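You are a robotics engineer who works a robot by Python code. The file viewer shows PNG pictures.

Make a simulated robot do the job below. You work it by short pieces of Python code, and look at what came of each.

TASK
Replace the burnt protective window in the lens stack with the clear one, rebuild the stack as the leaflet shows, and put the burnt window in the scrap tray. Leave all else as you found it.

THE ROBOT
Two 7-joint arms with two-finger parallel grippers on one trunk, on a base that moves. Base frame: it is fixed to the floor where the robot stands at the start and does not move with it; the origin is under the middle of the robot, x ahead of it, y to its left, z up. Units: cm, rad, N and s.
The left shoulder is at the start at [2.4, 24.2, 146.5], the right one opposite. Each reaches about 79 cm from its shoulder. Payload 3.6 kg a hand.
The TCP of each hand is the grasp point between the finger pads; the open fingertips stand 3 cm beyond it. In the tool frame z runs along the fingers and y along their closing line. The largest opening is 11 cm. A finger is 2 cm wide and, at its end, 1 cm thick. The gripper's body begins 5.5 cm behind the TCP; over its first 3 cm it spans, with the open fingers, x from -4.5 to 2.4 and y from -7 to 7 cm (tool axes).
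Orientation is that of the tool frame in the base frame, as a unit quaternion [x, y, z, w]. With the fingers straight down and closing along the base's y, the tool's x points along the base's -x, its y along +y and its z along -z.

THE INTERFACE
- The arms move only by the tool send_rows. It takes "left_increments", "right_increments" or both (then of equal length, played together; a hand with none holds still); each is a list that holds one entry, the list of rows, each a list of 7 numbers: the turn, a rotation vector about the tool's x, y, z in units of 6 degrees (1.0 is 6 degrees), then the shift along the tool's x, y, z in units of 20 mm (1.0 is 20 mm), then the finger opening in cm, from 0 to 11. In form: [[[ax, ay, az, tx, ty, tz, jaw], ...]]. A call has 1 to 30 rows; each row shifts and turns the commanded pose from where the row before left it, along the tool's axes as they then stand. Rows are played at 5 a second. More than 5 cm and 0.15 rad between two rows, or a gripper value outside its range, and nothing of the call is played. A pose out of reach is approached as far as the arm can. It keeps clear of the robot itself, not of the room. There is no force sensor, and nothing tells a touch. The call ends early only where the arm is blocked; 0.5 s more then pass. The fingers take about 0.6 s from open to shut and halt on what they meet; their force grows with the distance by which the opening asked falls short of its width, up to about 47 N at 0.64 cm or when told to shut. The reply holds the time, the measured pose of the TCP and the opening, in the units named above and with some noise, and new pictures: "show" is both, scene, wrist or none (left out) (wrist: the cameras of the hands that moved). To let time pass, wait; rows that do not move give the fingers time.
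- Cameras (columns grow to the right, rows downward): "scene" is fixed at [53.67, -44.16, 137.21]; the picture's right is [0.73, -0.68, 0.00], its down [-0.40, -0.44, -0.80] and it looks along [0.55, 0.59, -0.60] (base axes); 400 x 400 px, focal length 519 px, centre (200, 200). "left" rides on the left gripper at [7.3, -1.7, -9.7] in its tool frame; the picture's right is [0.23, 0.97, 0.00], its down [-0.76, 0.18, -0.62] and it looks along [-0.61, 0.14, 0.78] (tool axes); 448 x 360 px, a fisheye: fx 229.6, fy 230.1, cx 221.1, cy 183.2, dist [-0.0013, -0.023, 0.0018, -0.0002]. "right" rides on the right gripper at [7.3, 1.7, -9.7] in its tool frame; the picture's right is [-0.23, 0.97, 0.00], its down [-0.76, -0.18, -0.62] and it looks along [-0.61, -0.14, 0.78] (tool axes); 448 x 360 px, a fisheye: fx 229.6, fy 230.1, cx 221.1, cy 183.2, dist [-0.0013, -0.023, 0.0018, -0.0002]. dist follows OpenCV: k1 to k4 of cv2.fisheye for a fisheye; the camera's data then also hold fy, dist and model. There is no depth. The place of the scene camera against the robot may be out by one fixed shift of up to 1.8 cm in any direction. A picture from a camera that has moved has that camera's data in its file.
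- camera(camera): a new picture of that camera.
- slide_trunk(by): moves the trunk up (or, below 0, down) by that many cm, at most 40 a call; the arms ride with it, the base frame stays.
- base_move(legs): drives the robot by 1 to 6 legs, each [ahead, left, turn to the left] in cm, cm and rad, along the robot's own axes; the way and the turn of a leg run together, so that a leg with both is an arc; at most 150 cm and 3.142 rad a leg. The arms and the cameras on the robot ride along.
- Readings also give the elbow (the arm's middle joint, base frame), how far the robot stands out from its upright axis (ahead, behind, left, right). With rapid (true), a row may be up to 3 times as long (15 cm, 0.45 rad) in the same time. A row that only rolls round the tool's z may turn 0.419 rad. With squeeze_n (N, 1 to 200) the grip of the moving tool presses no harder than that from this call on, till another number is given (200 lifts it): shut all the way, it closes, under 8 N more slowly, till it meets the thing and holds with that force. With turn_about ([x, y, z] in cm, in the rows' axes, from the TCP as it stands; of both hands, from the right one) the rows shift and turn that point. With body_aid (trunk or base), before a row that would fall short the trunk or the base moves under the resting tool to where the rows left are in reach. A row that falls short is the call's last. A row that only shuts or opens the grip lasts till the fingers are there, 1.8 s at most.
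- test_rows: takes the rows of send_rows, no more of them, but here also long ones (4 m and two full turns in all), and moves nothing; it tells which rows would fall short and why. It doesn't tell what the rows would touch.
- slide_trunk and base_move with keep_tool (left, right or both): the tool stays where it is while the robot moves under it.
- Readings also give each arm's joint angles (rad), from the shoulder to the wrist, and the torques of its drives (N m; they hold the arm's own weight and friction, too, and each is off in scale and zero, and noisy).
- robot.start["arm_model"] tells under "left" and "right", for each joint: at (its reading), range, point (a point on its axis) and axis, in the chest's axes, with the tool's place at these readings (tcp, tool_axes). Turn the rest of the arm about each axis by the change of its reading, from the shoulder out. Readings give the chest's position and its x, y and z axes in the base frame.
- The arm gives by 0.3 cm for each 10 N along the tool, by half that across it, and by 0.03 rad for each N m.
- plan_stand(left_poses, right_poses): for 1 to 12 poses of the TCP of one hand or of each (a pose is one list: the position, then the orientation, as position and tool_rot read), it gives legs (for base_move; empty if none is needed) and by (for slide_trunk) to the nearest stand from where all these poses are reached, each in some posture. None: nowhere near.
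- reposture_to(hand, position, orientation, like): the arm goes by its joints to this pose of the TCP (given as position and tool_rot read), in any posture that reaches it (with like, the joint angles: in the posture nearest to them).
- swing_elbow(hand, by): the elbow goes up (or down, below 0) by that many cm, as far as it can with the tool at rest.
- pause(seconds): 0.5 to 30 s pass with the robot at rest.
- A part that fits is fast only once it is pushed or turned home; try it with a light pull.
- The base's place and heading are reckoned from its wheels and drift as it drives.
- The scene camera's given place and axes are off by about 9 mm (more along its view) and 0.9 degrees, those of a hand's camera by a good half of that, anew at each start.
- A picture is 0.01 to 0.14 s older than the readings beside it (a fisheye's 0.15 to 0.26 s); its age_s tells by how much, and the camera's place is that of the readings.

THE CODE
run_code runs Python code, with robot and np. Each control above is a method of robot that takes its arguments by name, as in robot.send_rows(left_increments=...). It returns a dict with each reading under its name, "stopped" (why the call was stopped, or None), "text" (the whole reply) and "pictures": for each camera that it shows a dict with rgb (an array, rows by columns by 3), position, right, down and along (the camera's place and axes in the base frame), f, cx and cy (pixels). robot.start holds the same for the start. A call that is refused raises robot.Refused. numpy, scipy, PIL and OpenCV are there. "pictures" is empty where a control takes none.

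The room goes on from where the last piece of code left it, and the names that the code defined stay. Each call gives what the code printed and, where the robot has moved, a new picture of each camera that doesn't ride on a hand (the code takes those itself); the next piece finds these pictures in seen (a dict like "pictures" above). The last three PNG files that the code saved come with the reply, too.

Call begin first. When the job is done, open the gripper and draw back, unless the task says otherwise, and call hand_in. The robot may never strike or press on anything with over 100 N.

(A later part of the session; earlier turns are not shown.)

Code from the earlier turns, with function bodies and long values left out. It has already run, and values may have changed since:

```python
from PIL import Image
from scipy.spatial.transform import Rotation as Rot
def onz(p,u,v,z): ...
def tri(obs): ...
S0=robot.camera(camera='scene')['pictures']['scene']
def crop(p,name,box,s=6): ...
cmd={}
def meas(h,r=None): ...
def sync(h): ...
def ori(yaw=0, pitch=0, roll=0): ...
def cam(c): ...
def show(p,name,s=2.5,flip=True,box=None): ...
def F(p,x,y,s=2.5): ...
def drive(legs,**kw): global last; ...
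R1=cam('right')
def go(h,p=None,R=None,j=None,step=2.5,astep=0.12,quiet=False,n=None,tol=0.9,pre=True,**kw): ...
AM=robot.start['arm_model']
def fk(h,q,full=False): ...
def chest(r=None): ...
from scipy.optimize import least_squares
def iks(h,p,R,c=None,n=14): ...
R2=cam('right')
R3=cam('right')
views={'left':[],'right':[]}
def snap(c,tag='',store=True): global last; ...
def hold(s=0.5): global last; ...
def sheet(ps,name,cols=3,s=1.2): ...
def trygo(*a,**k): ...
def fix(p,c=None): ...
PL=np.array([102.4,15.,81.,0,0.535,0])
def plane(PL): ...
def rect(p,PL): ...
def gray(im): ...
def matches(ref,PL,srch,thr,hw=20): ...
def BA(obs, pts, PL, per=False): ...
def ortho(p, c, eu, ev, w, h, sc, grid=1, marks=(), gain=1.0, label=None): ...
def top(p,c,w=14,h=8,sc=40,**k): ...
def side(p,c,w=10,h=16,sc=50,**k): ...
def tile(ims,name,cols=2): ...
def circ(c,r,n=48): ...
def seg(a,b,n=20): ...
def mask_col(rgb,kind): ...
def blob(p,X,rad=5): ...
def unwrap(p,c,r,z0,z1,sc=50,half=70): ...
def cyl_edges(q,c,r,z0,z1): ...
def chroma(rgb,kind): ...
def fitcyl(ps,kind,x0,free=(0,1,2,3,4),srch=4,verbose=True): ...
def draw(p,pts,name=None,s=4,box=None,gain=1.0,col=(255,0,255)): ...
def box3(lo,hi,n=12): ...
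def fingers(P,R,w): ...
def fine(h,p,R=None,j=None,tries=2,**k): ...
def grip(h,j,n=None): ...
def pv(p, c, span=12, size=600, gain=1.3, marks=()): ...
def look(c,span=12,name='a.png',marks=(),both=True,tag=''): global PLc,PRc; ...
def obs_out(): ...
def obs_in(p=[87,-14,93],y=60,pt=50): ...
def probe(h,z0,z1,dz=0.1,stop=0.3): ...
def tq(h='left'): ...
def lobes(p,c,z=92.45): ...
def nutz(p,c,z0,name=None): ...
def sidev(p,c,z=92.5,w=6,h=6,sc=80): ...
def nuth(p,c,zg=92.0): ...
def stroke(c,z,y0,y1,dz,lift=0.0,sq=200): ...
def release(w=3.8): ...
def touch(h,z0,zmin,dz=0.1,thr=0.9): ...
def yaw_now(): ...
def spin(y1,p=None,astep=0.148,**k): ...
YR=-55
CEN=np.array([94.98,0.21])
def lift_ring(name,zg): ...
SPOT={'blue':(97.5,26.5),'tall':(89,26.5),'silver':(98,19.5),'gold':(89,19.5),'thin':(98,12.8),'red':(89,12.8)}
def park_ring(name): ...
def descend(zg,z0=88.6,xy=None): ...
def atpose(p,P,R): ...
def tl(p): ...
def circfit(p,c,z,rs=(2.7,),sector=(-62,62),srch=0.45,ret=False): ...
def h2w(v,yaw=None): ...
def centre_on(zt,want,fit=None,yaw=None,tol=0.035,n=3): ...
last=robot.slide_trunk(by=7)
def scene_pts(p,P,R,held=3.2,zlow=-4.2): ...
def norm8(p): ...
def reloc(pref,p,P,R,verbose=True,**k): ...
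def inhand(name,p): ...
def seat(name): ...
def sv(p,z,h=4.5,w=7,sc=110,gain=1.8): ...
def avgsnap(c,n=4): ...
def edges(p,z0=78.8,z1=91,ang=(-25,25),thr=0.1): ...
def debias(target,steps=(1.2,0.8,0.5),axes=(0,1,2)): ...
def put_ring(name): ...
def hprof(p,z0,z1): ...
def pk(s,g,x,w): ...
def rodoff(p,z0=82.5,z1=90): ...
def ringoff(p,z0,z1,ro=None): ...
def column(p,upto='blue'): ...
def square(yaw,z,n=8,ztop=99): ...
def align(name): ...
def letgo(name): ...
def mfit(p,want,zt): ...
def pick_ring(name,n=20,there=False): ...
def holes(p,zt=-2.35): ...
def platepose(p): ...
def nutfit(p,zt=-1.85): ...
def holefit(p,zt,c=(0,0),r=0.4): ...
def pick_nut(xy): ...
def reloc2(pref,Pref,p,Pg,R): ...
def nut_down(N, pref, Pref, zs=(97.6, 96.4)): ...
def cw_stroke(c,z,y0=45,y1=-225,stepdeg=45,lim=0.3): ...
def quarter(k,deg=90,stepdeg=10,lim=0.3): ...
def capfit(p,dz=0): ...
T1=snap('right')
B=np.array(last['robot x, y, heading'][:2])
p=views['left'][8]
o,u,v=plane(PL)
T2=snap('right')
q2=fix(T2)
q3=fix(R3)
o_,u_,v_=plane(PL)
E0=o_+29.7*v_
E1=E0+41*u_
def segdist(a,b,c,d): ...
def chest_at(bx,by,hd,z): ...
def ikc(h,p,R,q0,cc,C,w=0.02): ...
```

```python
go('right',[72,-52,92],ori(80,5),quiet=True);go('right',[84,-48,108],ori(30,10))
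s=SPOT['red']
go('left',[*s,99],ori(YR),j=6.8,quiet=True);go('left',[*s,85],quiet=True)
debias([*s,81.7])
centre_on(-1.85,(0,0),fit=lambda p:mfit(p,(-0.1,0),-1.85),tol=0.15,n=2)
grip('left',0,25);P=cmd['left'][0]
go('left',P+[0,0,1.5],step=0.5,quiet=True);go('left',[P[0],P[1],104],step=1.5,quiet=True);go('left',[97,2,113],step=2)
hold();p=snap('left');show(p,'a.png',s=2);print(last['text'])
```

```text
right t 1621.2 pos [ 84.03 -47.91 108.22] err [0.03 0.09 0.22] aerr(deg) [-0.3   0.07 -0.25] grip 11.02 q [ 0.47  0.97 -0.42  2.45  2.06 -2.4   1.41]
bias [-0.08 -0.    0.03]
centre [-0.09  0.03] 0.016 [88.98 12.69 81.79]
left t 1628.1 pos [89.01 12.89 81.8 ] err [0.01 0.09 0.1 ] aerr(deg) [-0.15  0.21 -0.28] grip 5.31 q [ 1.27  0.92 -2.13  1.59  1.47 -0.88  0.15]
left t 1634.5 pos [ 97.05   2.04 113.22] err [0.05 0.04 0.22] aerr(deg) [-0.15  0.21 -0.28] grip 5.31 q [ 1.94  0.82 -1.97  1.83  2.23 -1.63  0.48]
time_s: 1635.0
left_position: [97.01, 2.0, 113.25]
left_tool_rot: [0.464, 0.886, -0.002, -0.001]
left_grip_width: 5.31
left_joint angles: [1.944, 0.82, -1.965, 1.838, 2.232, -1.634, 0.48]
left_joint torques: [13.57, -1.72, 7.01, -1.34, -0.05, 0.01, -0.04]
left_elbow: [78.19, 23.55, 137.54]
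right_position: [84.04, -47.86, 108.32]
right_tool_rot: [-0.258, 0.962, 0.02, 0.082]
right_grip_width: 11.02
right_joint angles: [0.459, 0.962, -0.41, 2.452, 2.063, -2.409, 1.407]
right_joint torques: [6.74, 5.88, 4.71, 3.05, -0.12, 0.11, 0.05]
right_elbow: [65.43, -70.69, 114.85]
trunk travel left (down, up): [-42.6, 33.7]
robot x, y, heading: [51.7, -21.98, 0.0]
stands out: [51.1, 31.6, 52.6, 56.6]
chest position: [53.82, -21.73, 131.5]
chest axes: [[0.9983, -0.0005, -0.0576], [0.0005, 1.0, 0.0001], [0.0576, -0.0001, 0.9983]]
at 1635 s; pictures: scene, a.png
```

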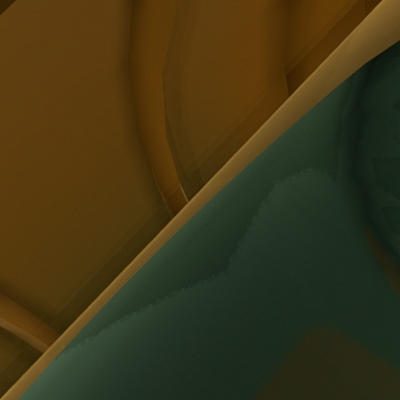

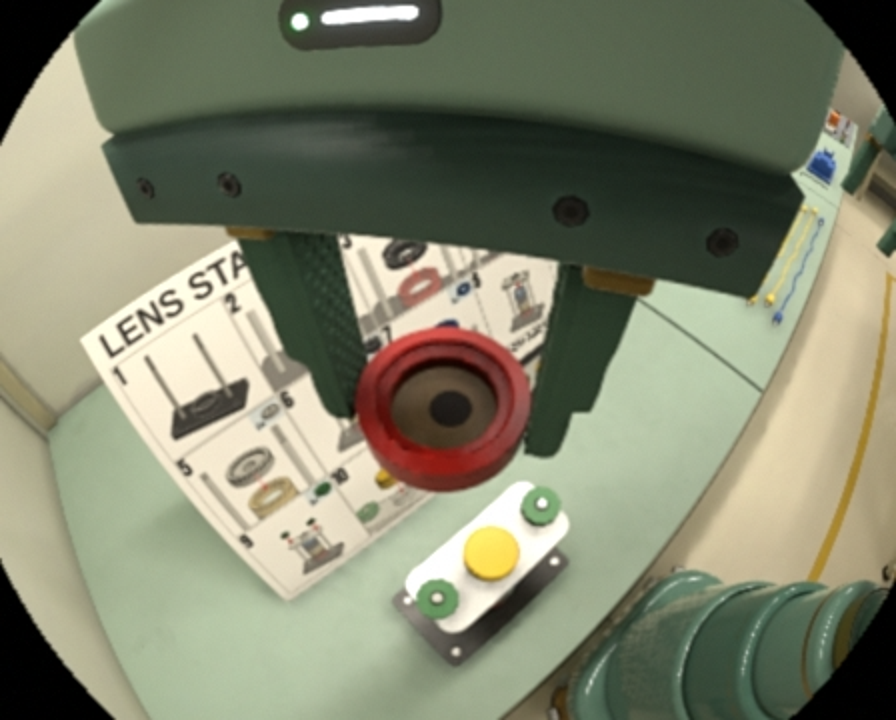

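```python
last=robot.slide_trunk(by=2);sync('left');sync('right')
drive([[0,0,-1.047]])
print(last['left_position'],last['left_elbow'],last['right_position'])
drive([[-5.5,13,0]])
print(last['text'])
go('left',[106,-14,114],ori(-100),step=1.5)
hold();p=snap('left');draw(p,[circ([*CEN,92.45],1.85),seg(E0,E1,40),seg([83.7,-42,78],[83.7,36,78],60)],'a.png',s=2.5)
```

```text
base [51.86, -21.95, -1.04] out [51.1, 32.0, 52.7, 59.4] None
[95.21, -48.67, 115.14] [104.39, -21.16, 136.73] [45.65, -62.71, 110.1]
base [60.02, -9.95, -1.036] out [51.2, 32.2, 52.5, 59.5] None
time_s: 1640.8
left_position: [103.58, -37.35, 115.1]
left_tool_rot: [0.843, 0.538, 0.0, 0.001]
left_grip_width: 5.31
left_joint angles: [1.799, 0.848, -1.78, 1.829, 2.213, -1.768, 0.546]
left_joint torques: [14.01, -0.62, 6.85, -1.32, 0.06, -0.08, -0.01]
left_elbow: [113.14, -10.18, 136.99]
right_position: [54.05, -51.62, 110.12]
right_tool_rot: [0.254, 0.963, -0.023, 0.082]
right_grip_width: 11.02
right_joint angles: [0.908, 1.211, -0.972, 2.438, 1.868, -1.895, 1.22]
right_joint torques: [7.06, 5.12, 5.63, 1.99, -0.12, 0.24, 0.05]
right_elbow: [22.24, -49.87, 125.69]
trunk travel left (down, up): [-44.7, 31.6]
robot x, y, heading: [60.02, -9.95, -1.036]
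stands out: [51.2, 32.2, 52.5, 59.5]
chest position: [61.15, -12.14, 133.38]
chest axes: [[0.5048, -0.8618, -0.0494], [0.8629, 0.5054, 0.0014], [0.0238, -0.0433, 0.9988]]
left t 1644.5 pos [105.97 -13.9  113.93] err [-0.03  0.1  -0.07] aerr(deg) [-0.32  0.03 -0.3 ] grip 5.31 q [ 1.85  1.68 -1.8   2.44  2.18 -1.93  0.68]
at 1645 s; pictures: scene, a.png
```

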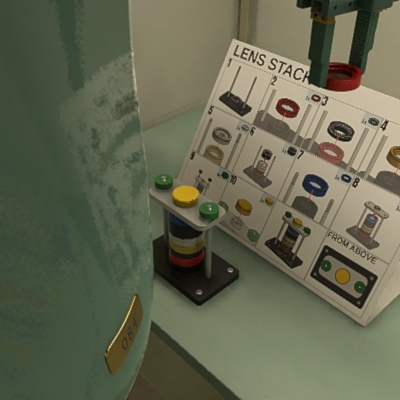

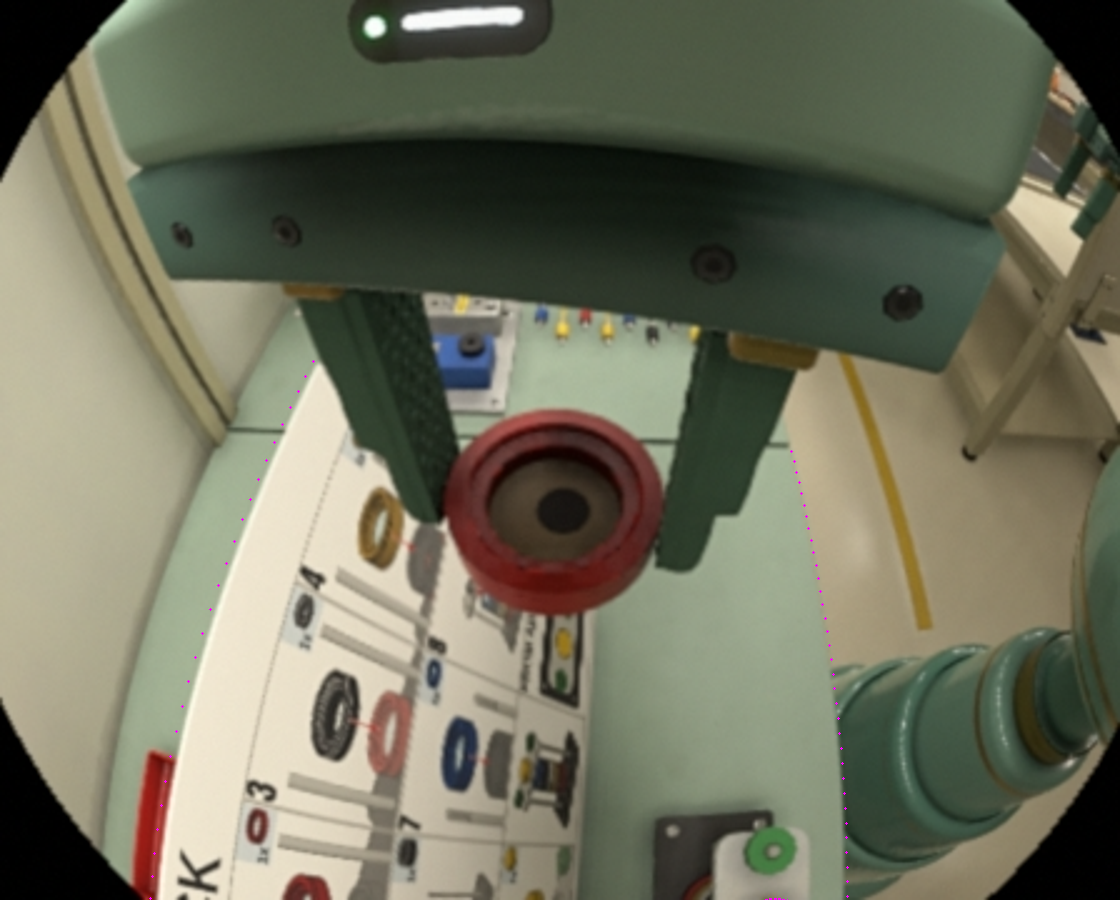

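```python
go('left',[116,-8,115],ori(-80),step=1.5,quiet=True);print(last['left_elbow'])
drive([[0.8,5.3,0]])
go('left',[134,0,114],ori(-25),step=1.5);print(last['left_elbow'],last['stands out'])
hold();pt1=snap('left');show(pt1,'a.png')
def arm_clear():
    cc,C=chest();pts=cc+fk('left',last['left_joint angles'],True)[2]@C.T
    return round(min(segdist(pts[3],pts[5],E0,E1),segdist(pts[1],pts[3],E0,E1)),1),pts[3]
print(arm_clear())
```

```text
[106.32, 19.45, 131.22]
base [65.16, -8.49, -1.04] out [36.7, 32.5, 60.8, 59.5] None
left t 1651.1 pos [134.08   0.27 114.01] err [0.08 0.27 0.01] aerr(deg) [-0.27 -0.17  0.04] grip 5.31 q [ 1.71  1.8  -1.62  1.61  2.19 -1.96  1.05]
[112.39, 19.85, 132.05] [36.7, 32.5, 69.5, 59.4]
(np.float64(27.4), array([112.73,  19.92, 131.98]))
at 1652 s; pictures: scene, a.png
```

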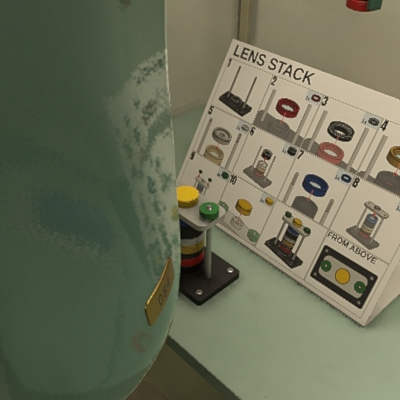

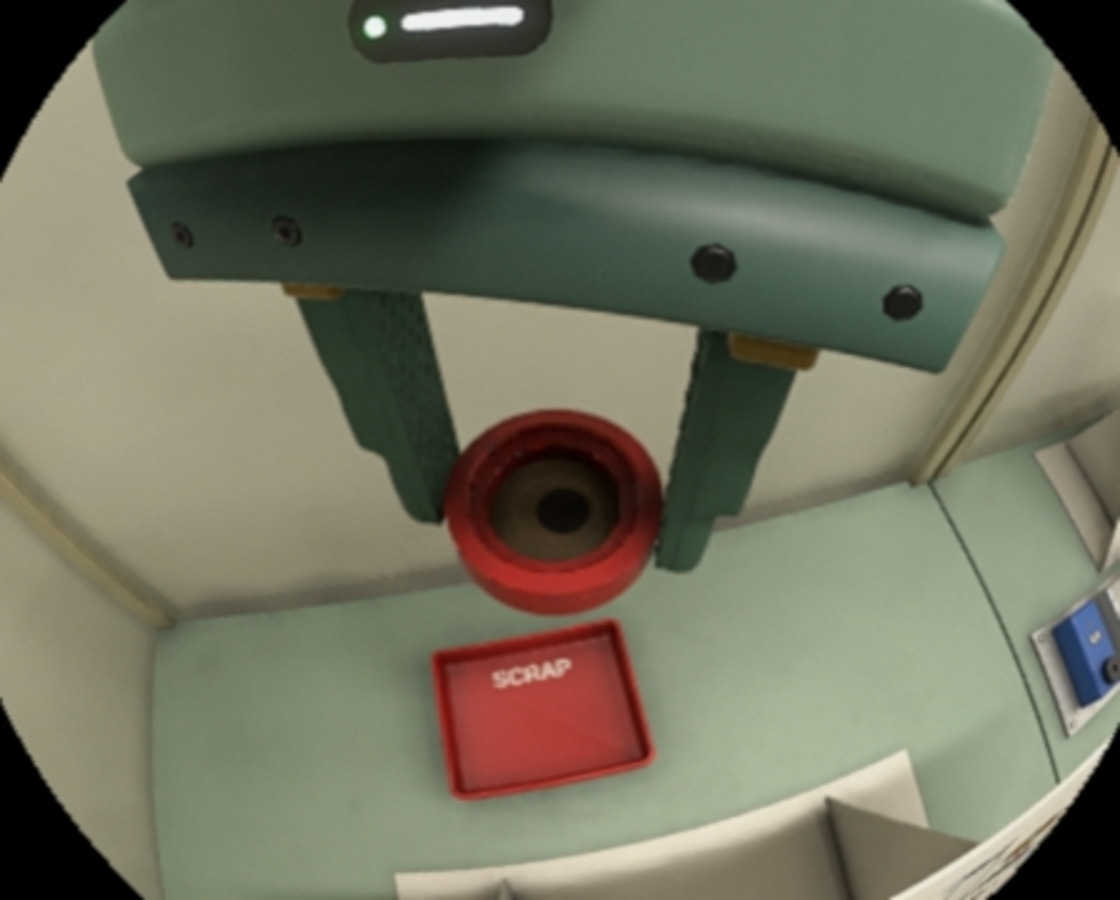

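```python
q=fix(pt1)
for z in (80,81,82): print(z,[onz(*F(q,x,y),z)[:2] for x,y in [(432,652),(617,619),(656,762),(455,801)]])
print('foot',onz(*F(q,396,873),78.2),onz(*F(q,906,750),78.2))
for z in (109,104,99):
    go('left',[136,1,z],ori(-20),step=1.3,quiet=True);print(z,arm_clear(),np.array(last['left_joint angles']))
hold();pt2=snap('left');show(pt2,'a.png')
```

```text
80 [array([142.34,   9.59]), array([142.16,  -5.49]), array([130.11,  -5.44]), array([130.12,   9.54])]
81 [array([141.97,   9.4 ]), array([141.8 ,  -5.34]), array([130.03,  -5.29]), array([130.04,   9.35])]
82 [array([141.61,   9.2 ]), array([141.44,  -5.19]), array([129.95,  -5.14]), array([129.96,   9.15])]
foot [124.76  15.55  78.2 ] [123.51 -26.4   78.2 ]
109 (np.float64(25.8), array([113.6 ,  18.68, 132.61])) [ 1.65  1.75 -1.76  1.47  2.1  -1.69  0.93]
104 (np.float64(22.9), array([114.29,  17.67, 132.42])) [ 1.57  1.7  -1.87  1.43  2.05 -1.46  0.83]
99 (np.float64(19.7), array([115.4 ,  15.78, 131.96])) [ 1.48  1.62 -1.97  1.35  2.05 -1.23  0.72]
at 1656 s; pictures: scene, a.png
```

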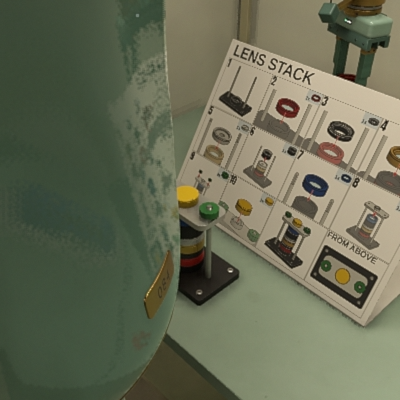

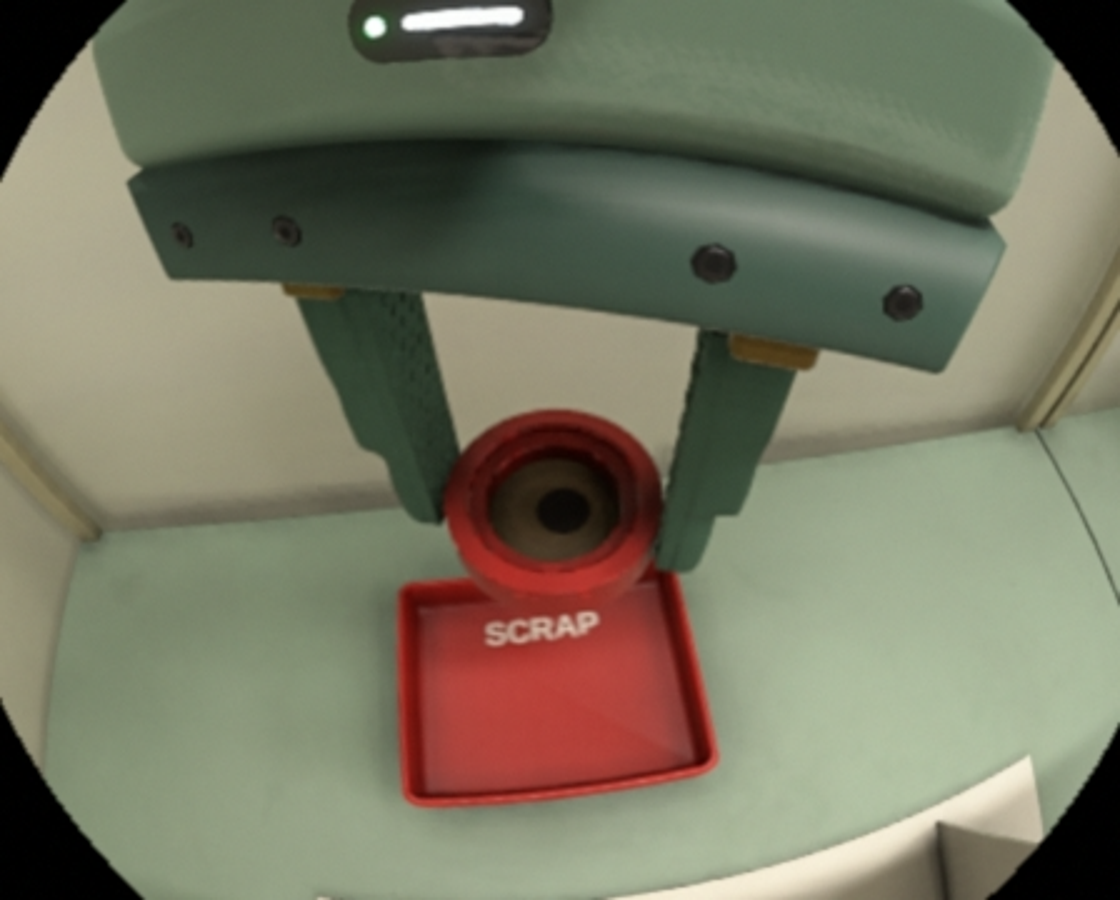

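```python
print(tri([F(fix(pt1),455,801),F(fix(pt2),408,806)]),tri([F(fix(pt1),432,652),F(fix(pt2),399,586)]))
for z in (95,91,88,86,84.5,83.3):
    go('left',[136.3,2,z],ori(-15),step=1.0,quiet=True);c=arm_clear();print(z,c,meas('left')[0],tq())
    assert c[0]>7.5
def jz():
    q=np.array(last['left_joint angles']);cc,C=chest();J=[]
    for i in range(7):
        d=q.copy();d[i]+=1e-4;J.append((C@(fk('left',d)[0]-fk('left',q)[0]))[2]/1e-4/100)
    return np.array(J)
J=jz();print(J);base=[]
for z in np.arange(82.9,81.3,-0.12):
    go('left',[136.3,2,z],quiet=True,pre=False);t=tq()
    if len(base)<3: base.append(t)
    f=(t-np.mean(base,0))@J/(J@J);print(round(z,2),meas('left')[0][2],round(f,1))
    if f<-3.5: break
print(arm_clear())
hold();p=snap('left');show(p,'a.png',s=2)
```

```text
(array([130.  ,   9.33,  81.04]), [array([-0.1, -0.2]), array([0.1, 0.3])]) (array([142.35,   9.71,  79.78]), [array([ 0.3, -0.4]), array([-0.5,  0.5])])
95 (np.float64(17.3), array([116.3 ,  13.9 , 131.17])) [136.41   2.14  94.9 ] [ 5.01  3.78  5.   -2.4   0.08  0.1  -0.1 ]
91 (np.float64(15.1), array([117.23,  11.32, 129.65])) [136.44   1.92  91.09] [ 6.61  6.06  4.31 -2.86 -0.07 -0.05 -0.02]
88 (np.float64(13.4), array([117.61,   9.39, 127.87])) [136.54   2.08  88.  ] [ 5.69  7.69  3.49 -3.12  0.03 -0.07 -0.02]
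86 (np.float64(12.1), array([117.61,   8.09, 126.28])) [136.45   2.07  85.95] [ 7.22  9.73  2.96 -2.53 -0.09  0.08 -0.03]
84.5 (np.float64(11.1), array([117.48,   7.12, 124.87])) [136.47   1.99  84.51] [ 7.22 10.83  2.59 -2.97 -0.06  0.12 -0.03]
83.3 (np.float64(10.3), array([117.25,   6.44, 123.66])) [136.5    2.03  83.29] [ 6.73 10.96  2.25 -3.6  -0.13  0.08  0.01]
[ 0.23  0.27  0.1  -0.15 -0.    0.    0.  ]
82.9 82.8 0.0
82.78 82.83 -0.5
82.66 82.82 0.3
82.54 82.64 1.6
82.42 82.32 2.5
82.3 82.27 2.5
82.18 82.16 2.3
82.06 82.18 0.5
81.94 82.04 -1.9
81.82 82.03 -4.4
(np.float64(9.0), array([116.53,   5.87, 121.96]))
at 1668 s; pictures: scene, a.png
```

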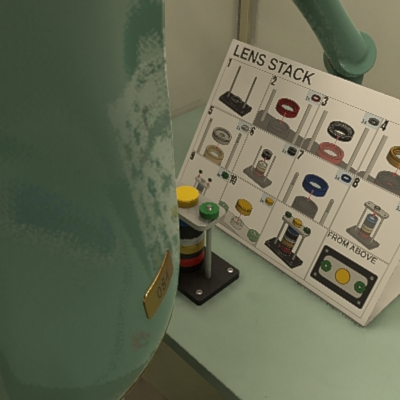

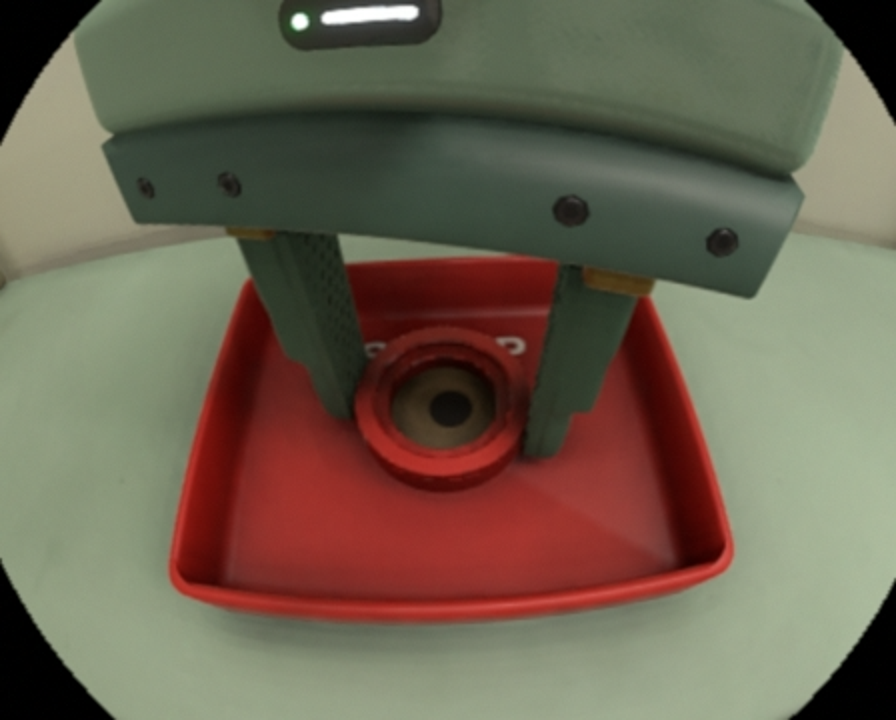

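```python
go('left',[136.3,2,81.95],quiet=True,pre=False);release(7.0)
for z in (84,88,93,99):
    go('left',[136.3,2,z],quiet=True,step=1.2);print(z,arm_clear())
hold();p=snap('left');show(p,'a.png',s=2)
go('left',[135,1,115],ori(-25),step=1.5,j=11);print(arm_clear())
```

```text
84 (np.float64(10.6), array([117.2 ,   7.34, 124.01]))
88 (np.float64(13.1), array([117.36,   9.85, 127.31]))
93 (np.float64(16.1), array([116.68,  12.89, 130.15]))
99 (np.float64(19.8), array([115.32,  15.97, 132.33]))
left t 1677.2 pos [135.04   0.97 114.88] err [ 0.04 -0.03 -0.12] aerr(deg) [-0.14 -0.09  0.18] grip 11.0 q [ 1.35  1.79 -1.34  1.55  2.22 -1.86  0.95]
(np.float64(29.5), array([112.79,  19.68, 134.64]))
at 1677 s; pictures: scene, a.png
```

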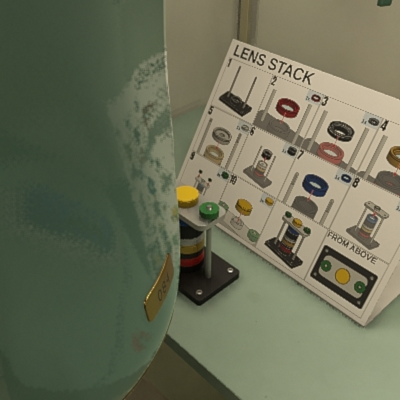

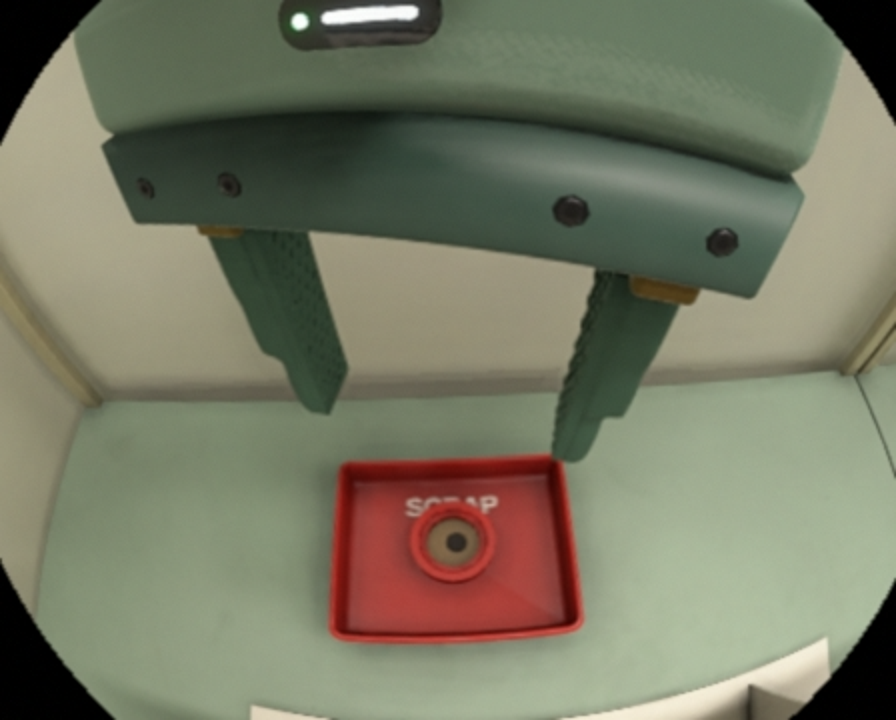

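```python
drive([[-4.8,-31.9,0]])
go('left',[84,-6,112],ori(-5,20),step=2)
hold();pf=snap('left');show(pf,'a.png');print(last['text'])
S1=cam('scene');crop(S1,'b.png',(120,160,260,320),5)
```

```text
base [35.31, -20.43, -1.046] out [36.7, 31.3, 71.4, 59.3] None
NOT MOVED: left hand would fall short: row 6 (row 6: joint 4 at its end (1 is at the shoulder); short by 3.3 cm and 0.07 rad; the last pose is in reach with the trunk moved by 10.0 cm; with body_aid the robot looks for a place from which the rows are in reach)
Traceback (most recent call last):
  File "code115", line 3, in <module>
    go('left',[84,-6,112],ori(-5,20),step=2)
    ~~^^^^^^^^^^^^^^^^^^^^^^^^^^^^^^^^^^^^^^
  File "code10", line 12, in go
    print('NOT MOVED:',t); raise Halt()
                           ^^^^^^^^^^^^
Halt
at 1680 s; pictures: scene
```

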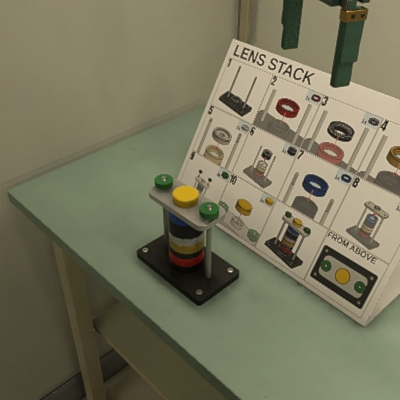

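```python
go('left',[98,-8,115],ori(-15,10),step=2)
drive([[-8,-14,0]])
hold();pf=snap('left');show(pf,'a.png');print(last['text'])
S1=cam('scene')
tile([Image.fromarray(s['rgb']).crop((120,160,260,320)).resize((700,800),Image.BICUBIC) for s in (S0,S1)],'b.png',2)
```

```text
left t 1681.6 pos [ 97.91  -7.91 115.  ] err [-0.09  0.09  0.  ] aerr(deg) [ 0.15 -0.08  0.02] grip 11.0 q [ 1.39  2.13 -1.43  2.02  2.01 -1.58  1.16]
base [19.34, -20.53, -1.036] out [36.7, 31.8, 66.3, 59.3] None
time_s: 1683.9
left_position: [81.84, -7.96, 115.07]
left_tool_rot: [0.13, 0.988, -0.01, 0.085]
left_grip_width: 11.0
left_joint angles: [1.386, 2.126, -1.431, 2.014, 2.014, -1.588, 1.162]
left_joint torques: [0.25, 3.51, 7.18, -0.93, -0.09, 0.05, -0.07]
left_elbow: [59.3, 14.14, 136.65]
right_position: [13.05, -61.67, 110.2]
right_tool_rot: [0.255, 0.963, -0.023, 0.082]
right_grip_width: 11.02
right_joint angles: [0.916, 1.211, -0.967, 2.442, 1.881, -1.904, 1.227]
right_joint torques: [7.32, 4.59, 5.02, 2.06, -0.12, 0.07, 0.08]
right_elbow: [-18.56, -60.08, 125.78]
trunk travel left (down, up): [-44.4, 31.9]
robot x, y, heading: [19.37, -20.53, -1.036]
stands out: [36.7, 31.8, 66.3, 59.4]
chest position: [20.06, -22.24, 133.09]
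chest axes: [[0.5042, -0.8621, -0.0499], [0.8632, 0.5049, -0.0003], [0.0255, -0.0429, 0.9988]]
at 1684 s; pictures: scene, a.png, b.png
```

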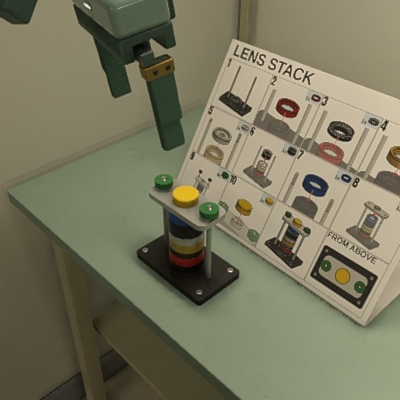

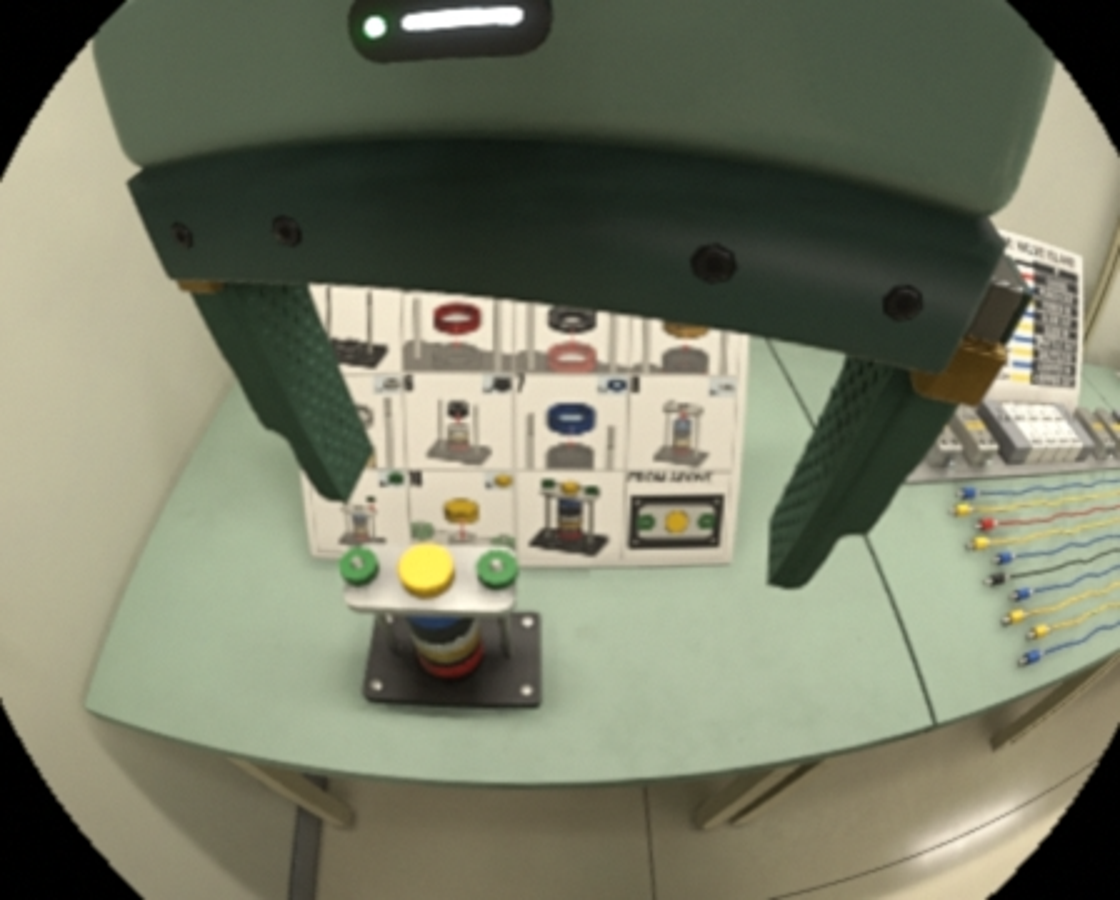

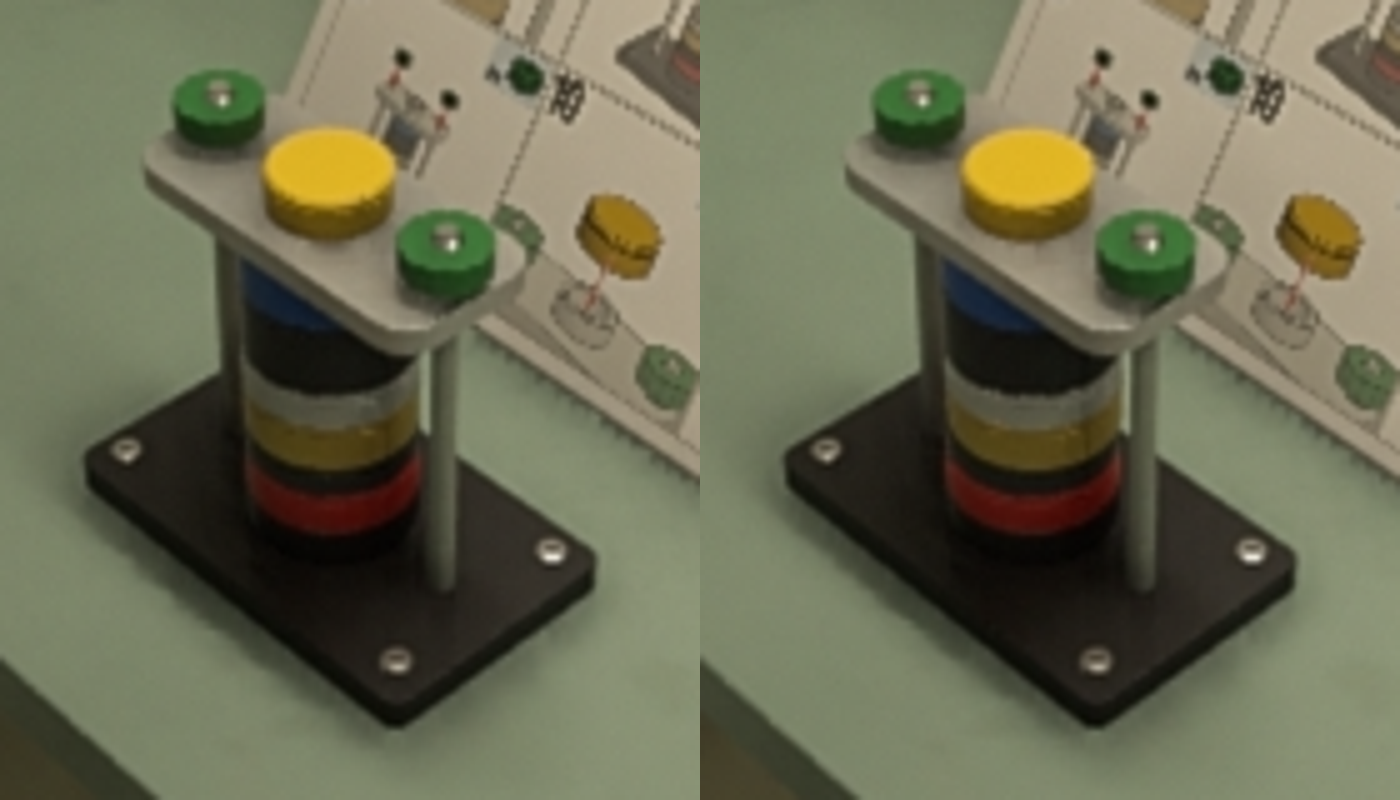

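Request:
hand_in()

```text
Handed in.
```

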